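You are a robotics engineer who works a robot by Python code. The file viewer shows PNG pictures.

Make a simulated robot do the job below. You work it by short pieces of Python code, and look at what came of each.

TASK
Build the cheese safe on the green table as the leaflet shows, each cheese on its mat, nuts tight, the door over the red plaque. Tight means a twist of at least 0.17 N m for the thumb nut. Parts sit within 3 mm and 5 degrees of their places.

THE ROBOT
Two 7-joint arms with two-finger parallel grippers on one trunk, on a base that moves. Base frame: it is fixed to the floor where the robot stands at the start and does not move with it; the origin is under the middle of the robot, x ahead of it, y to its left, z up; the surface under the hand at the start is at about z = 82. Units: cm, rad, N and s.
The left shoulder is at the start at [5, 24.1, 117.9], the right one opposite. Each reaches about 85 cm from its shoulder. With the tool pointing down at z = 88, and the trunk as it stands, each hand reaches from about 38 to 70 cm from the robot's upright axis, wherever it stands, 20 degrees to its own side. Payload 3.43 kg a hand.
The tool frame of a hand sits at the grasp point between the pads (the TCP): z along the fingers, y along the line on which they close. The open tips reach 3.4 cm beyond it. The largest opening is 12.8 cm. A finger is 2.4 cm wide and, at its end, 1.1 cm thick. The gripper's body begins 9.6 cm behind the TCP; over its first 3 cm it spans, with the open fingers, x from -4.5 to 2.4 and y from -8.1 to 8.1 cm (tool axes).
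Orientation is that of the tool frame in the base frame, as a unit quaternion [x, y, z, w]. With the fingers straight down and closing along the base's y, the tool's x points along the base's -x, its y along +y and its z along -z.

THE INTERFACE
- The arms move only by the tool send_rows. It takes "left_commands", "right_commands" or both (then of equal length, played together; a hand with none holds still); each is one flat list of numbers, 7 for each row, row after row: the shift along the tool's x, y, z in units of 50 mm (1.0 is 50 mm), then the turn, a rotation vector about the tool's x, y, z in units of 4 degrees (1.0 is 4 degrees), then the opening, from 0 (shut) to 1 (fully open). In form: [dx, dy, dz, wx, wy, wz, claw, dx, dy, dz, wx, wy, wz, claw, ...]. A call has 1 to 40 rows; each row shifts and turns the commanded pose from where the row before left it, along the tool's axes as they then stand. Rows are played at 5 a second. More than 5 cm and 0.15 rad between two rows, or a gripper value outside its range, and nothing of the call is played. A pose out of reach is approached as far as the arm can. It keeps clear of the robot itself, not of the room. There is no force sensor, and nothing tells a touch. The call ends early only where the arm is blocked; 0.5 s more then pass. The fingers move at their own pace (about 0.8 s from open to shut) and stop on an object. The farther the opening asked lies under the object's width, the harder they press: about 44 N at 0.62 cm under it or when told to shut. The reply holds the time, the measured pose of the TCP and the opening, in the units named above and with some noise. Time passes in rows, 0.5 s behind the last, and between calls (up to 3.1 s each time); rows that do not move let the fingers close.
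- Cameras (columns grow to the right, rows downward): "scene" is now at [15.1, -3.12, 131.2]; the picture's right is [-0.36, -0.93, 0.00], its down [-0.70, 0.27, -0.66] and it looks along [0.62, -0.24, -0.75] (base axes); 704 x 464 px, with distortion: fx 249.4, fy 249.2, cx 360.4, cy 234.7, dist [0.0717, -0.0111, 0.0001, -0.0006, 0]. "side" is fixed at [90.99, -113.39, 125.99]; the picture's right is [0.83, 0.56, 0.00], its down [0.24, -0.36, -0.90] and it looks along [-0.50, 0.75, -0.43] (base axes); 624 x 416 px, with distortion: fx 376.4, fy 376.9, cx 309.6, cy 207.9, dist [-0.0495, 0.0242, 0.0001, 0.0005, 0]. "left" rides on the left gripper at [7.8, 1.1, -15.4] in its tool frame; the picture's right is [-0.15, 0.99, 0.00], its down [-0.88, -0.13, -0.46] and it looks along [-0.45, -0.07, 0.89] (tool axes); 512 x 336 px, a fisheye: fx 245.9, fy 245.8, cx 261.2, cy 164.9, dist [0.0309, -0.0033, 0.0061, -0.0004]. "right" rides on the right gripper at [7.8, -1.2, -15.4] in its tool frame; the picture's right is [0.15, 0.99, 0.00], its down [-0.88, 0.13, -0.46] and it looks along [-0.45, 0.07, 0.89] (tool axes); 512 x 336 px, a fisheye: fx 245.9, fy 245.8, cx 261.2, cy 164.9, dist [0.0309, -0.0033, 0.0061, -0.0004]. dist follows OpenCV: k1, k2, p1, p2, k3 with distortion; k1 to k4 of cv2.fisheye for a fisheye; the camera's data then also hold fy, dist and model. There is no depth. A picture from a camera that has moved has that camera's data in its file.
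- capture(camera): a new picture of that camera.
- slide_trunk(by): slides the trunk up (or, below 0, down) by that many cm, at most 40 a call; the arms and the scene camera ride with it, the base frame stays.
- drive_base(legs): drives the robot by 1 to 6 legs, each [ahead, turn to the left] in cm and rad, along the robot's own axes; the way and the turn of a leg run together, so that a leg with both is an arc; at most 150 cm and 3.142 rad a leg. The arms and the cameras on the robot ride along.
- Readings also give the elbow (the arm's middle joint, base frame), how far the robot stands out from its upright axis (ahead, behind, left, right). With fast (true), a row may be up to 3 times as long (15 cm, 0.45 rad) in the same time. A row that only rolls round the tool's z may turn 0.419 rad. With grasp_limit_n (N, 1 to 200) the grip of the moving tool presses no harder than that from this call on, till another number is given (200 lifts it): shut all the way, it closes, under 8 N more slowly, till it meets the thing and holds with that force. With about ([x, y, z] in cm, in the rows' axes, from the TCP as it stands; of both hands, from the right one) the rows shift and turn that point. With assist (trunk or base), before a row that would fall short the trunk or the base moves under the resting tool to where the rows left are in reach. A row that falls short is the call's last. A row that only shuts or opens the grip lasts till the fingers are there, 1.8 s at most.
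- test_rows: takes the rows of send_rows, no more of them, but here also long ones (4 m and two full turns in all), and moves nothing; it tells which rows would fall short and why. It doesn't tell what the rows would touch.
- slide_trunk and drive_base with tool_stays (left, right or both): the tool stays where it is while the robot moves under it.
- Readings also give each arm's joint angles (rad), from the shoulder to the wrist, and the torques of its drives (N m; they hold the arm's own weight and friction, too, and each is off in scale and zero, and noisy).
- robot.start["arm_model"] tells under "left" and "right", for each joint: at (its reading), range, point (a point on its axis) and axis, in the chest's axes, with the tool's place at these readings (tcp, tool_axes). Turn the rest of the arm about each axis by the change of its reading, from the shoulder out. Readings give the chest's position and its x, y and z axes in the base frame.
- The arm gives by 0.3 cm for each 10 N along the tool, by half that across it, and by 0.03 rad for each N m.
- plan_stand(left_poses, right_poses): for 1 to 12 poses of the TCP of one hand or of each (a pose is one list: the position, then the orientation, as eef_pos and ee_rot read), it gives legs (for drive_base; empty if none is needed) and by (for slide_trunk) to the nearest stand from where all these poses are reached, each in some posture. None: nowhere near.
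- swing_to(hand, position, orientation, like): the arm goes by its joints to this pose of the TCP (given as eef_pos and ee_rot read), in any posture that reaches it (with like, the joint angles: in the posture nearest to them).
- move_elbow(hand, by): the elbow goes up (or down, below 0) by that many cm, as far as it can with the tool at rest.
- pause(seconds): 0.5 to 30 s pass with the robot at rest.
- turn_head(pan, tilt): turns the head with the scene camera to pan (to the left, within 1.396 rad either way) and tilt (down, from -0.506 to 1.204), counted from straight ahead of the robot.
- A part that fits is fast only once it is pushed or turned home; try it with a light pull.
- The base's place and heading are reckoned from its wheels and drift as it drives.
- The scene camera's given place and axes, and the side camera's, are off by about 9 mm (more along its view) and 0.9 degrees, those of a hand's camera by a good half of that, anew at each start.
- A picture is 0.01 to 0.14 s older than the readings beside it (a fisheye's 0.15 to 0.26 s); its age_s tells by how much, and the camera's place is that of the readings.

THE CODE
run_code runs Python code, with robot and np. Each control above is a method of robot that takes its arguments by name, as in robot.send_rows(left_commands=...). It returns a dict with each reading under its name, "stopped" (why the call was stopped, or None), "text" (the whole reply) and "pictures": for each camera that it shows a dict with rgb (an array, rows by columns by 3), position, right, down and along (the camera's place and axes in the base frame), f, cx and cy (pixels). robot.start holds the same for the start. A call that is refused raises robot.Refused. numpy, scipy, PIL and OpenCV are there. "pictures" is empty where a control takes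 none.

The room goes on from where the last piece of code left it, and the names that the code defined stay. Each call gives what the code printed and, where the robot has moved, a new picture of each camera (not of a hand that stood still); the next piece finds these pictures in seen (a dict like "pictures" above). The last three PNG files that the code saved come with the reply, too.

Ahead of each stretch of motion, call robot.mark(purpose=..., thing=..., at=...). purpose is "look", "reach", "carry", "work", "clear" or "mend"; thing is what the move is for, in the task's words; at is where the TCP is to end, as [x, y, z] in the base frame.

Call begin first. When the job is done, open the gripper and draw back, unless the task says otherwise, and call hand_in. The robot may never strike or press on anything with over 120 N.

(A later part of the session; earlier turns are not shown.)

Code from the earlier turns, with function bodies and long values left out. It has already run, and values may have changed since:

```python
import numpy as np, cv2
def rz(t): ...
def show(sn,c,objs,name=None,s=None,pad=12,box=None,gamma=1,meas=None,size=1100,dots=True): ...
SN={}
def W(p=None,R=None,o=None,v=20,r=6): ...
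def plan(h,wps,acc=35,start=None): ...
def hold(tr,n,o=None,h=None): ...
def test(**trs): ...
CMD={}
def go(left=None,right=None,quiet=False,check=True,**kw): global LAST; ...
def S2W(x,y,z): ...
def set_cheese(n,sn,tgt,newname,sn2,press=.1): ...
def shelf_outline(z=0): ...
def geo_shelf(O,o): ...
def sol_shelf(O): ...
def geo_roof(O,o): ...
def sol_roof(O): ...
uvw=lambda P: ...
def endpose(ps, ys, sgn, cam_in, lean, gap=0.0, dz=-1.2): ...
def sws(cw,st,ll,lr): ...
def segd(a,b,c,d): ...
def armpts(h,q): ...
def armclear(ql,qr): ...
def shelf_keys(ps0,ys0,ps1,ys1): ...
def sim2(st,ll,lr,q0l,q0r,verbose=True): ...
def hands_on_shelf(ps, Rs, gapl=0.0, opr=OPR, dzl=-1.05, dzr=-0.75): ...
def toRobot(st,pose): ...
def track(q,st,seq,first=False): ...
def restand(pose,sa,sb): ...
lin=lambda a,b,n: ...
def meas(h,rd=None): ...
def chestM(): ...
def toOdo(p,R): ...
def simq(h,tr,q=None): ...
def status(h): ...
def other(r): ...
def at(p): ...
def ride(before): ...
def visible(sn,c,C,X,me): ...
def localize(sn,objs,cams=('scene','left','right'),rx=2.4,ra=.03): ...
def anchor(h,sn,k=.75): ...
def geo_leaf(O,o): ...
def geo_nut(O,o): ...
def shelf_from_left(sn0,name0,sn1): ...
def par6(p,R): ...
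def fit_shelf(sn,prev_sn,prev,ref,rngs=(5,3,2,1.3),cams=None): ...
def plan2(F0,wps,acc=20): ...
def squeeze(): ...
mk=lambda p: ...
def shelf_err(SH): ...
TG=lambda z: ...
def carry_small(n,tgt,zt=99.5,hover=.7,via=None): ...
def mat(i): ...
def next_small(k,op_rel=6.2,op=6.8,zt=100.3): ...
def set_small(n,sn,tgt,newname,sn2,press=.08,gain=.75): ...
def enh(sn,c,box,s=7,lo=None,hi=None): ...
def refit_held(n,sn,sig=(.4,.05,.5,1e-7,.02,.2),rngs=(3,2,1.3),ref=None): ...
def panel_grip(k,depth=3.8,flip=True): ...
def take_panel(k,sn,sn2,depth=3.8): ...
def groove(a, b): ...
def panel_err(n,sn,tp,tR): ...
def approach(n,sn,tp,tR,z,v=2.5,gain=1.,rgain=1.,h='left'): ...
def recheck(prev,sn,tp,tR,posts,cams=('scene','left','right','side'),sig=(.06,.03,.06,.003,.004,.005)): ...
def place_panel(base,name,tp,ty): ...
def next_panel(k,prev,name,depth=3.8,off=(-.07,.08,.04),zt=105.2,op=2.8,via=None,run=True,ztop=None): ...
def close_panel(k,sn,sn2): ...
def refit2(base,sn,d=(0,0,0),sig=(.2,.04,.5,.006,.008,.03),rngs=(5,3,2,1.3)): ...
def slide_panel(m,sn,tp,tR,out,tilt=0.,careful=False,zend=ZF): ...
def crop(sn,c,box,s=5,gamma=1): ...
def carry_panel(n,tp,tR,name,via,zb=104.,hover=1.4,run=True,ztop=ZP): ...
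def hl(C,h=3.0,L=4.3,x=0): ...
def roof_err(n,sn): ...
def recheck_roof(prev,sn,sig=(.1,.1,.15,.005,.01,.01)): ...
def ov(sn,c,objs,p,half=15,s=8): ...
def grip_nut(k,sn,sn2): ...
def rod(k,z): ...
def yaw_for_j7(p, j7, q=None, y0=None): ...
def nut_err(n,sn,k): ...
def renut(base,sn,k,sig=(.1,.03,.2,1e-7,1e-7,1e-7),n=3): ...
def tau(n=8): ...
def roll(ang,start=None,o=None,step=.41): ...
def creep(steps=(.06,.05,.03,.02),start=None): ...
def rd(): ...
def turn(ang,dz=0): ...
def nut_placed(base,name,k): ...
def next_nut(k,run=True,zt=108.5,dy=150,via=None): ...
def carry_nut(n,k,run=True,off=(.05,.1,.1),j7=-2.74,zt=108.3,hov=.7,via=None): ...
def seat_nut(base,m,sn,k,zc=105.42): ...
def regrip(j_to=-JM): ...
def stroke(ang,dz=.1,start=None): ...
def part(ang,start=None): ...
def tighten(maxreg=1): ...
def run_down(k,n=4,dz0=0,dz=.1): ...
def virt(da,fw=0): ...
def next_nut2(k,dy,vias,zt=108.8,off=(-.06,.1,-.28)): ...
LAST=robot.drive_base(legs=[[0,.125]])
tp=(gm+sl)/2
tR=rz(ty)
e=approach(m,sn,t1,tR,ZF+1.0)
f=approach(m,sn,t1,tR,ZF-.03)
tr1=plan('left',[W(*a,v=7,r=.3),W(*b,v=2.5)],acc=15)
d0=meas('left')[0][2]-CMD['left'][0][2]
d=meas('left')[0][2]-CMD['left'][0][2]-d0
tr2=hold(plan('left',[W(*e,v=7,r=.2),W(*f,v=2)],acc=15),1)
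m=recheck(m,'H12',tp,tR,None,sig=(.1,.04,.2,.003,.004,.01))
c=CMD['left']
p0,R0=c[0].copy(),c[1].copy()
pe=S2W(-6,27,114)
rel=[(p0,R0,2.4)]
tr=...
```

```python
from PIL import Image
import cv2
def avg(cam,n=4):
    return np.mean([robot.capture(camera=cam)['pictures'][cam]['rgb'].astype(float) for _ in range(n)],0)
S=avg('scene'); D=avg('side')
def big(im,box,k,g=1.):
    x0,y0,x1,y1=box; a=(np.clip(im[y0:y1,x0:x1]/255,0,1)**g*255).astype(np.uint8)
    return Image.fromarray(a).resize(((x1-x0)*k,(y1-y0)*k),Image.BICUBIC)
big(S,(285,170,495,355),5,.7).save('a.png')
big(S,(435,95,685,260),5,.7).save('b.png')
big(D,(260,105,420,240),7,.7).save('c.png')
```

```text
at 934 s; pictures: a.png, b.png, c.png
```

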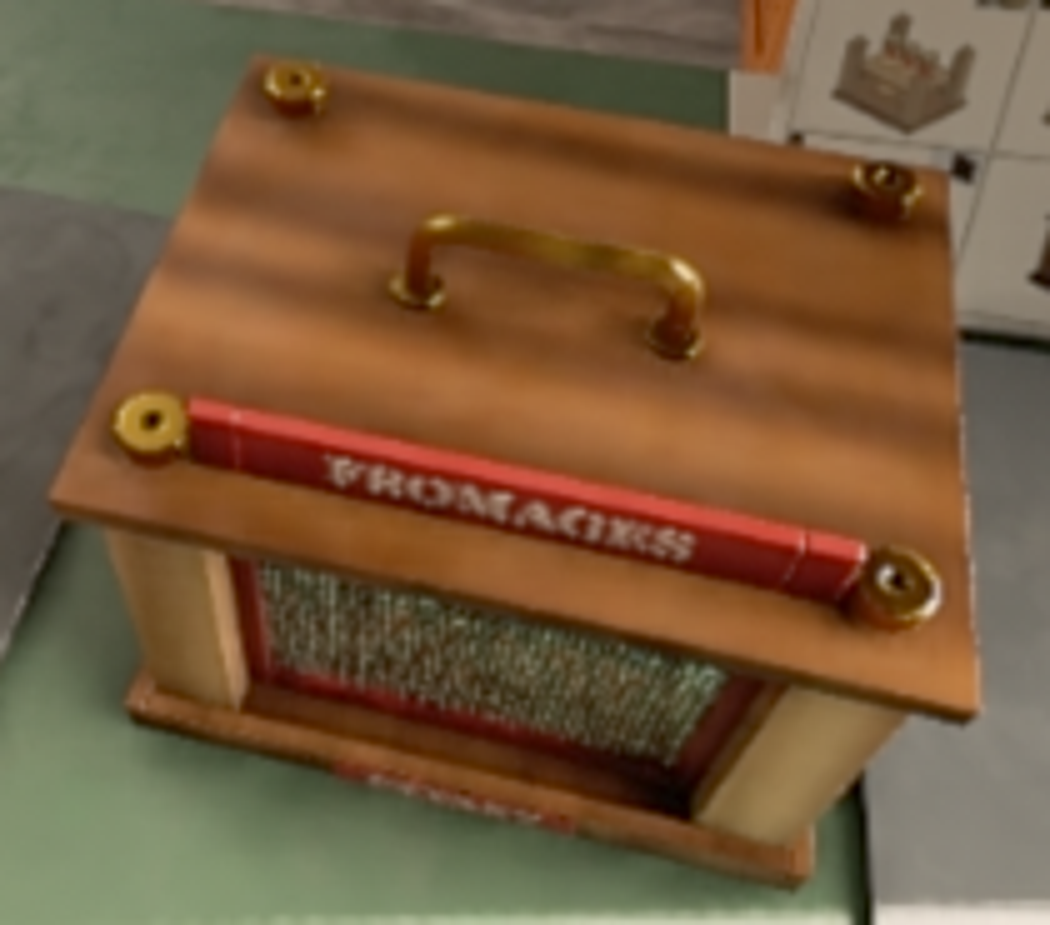

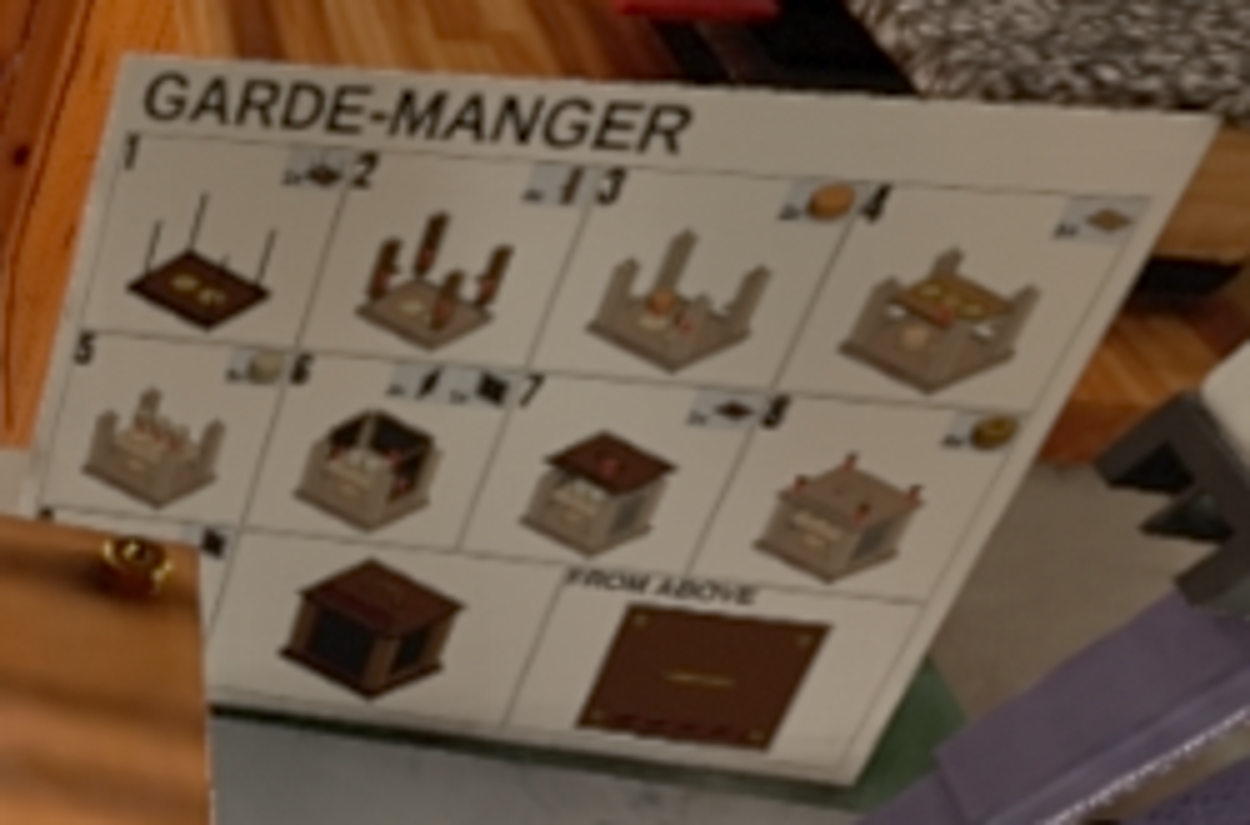

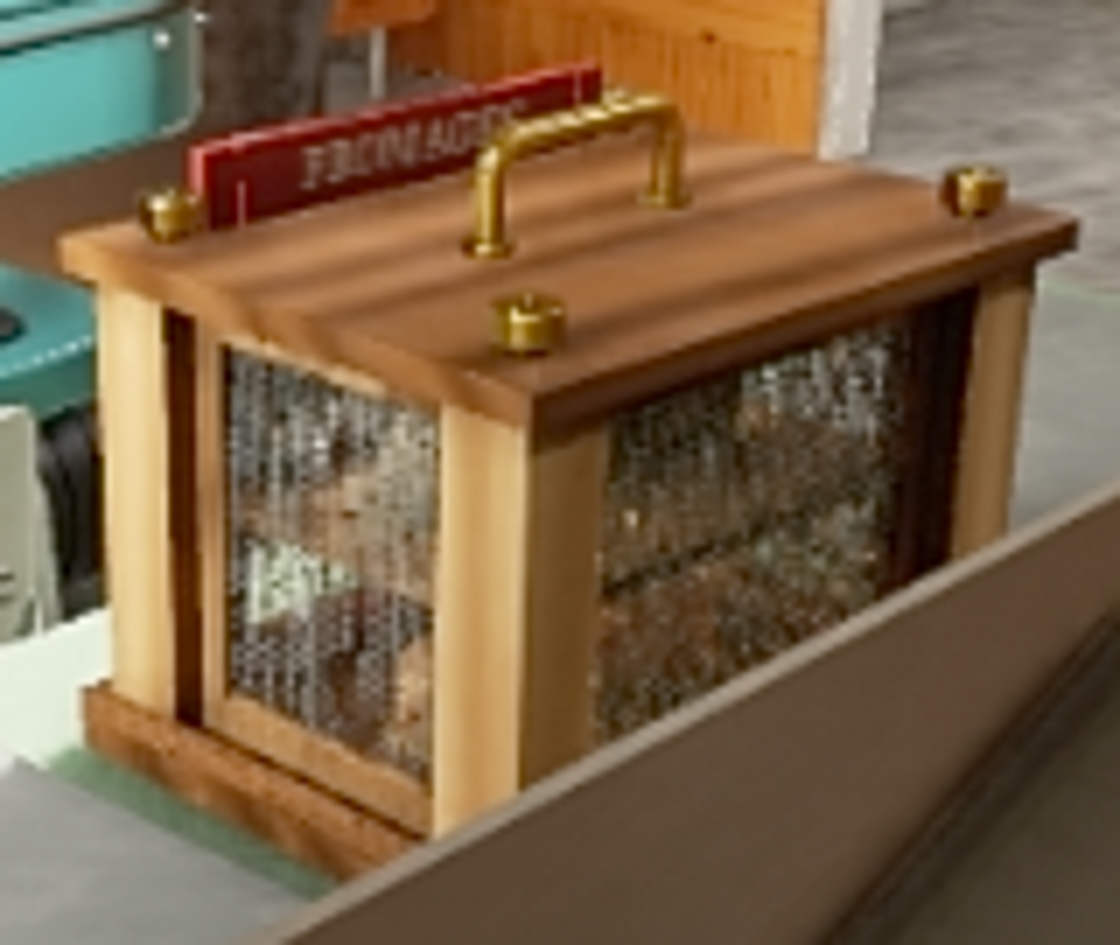

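```python
cands=[k for k,v in globals().items() if isinstance(v,dict) and 'H12' in v]
print(cands)
for k in cands:
    v=globals()[k]['H12']; print(k,type(v), list(v.keys()) if isinstance(v,dict) else '')
    if isinstance(v,dict):
        for kk,vv in v.items():
            print('  ',kk,type(vv), list(vv.keys())[:14] if isinstance(vv,dict) else getattr(vv,'shape',''))
```

```text
['SN']
SN <class 'dict'> ['stand', 'pic', 'rd', 'objs', 'left_E', 'left', 'left_open', 'right_E', 'right', 'right_open']
   stand <class 'int'> 
   pic <class 'dict'> ['scene', 'left', 'right', 'side']
   rd <class 'dict'> ['stopped', 'text', 'clock', 'left_eef_pos', 'left_ee_rot', 'left_opening', 'left_joint angles', 'left_joint torques', 'left_elbow', 'right_eef_pos', 'right_ee_rot', 'right_opening', 'right_joint angles', 'right_joint torques']
   objs <class 'list'> 
   left_E <class 'list'> 
   left <class 'tuple'> 
   left_open <class 'float'> 
   right_E <class 'list'> 
   right <class 'tuple'> 
   right_open <class 'float'>
at 934 s; pictures: none, as the robot has not moved
```

```python
P=SN['H12']['pic']['side']; A=np.asarray(P['rgb'] if isinstance(P,dict) else P,float)
A9=np.asarray(SN['H9']['pic']['side']['rgb'],float)
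def shift(A,B,box):
    x0,y0,x1,y1=box; a=A[y0:y1,x0:x1].mean(2).astype(np.float32); b=B[y0-3:y1+3,x0-3:x1+3].mean(2).astype(np.float32)
    w=np.array([[1,0,3],[0,1,3]],np.float32)
    cc,w=cv2.findTransformECC(a,b,w,cv2.MOTION_TRANSLATION,(3,200,1e-6),None,1); return (w[:,2]-3).round(2),round(cc,3)
print('door left end',shift(A,D,(284,119,306,134)))
print('door right end',shift(A,D,(329,110,349,120)))
print('roof/posts vs before door',shift(A9,D,(266,140,415,175)))
print('base vs before door',shift(A9,D,(268,196,322,232)))
print('px per cm ~',376/np.linalg.norm(np.array([90.99,-113.39,125.99])-np.array([41,-33,104])))
```

```text
door left end (array([-0.  ,  0.37], dtype=float32), 0.917)
door right end (array([0.14, 0.38], dtype=float32), 0.914)
roof/posts vs before door (array([-0.01, -0.02], dtype=float32), 0.979)
base vs before door (array([ 0.02, -0.02], dtype=float32), 0.993)
px per cm ~ 3.8688712913233654
at 934 s; pictures: none, as the robot has not moved
```

Request:
hand_in()

```text
Handed in.
```

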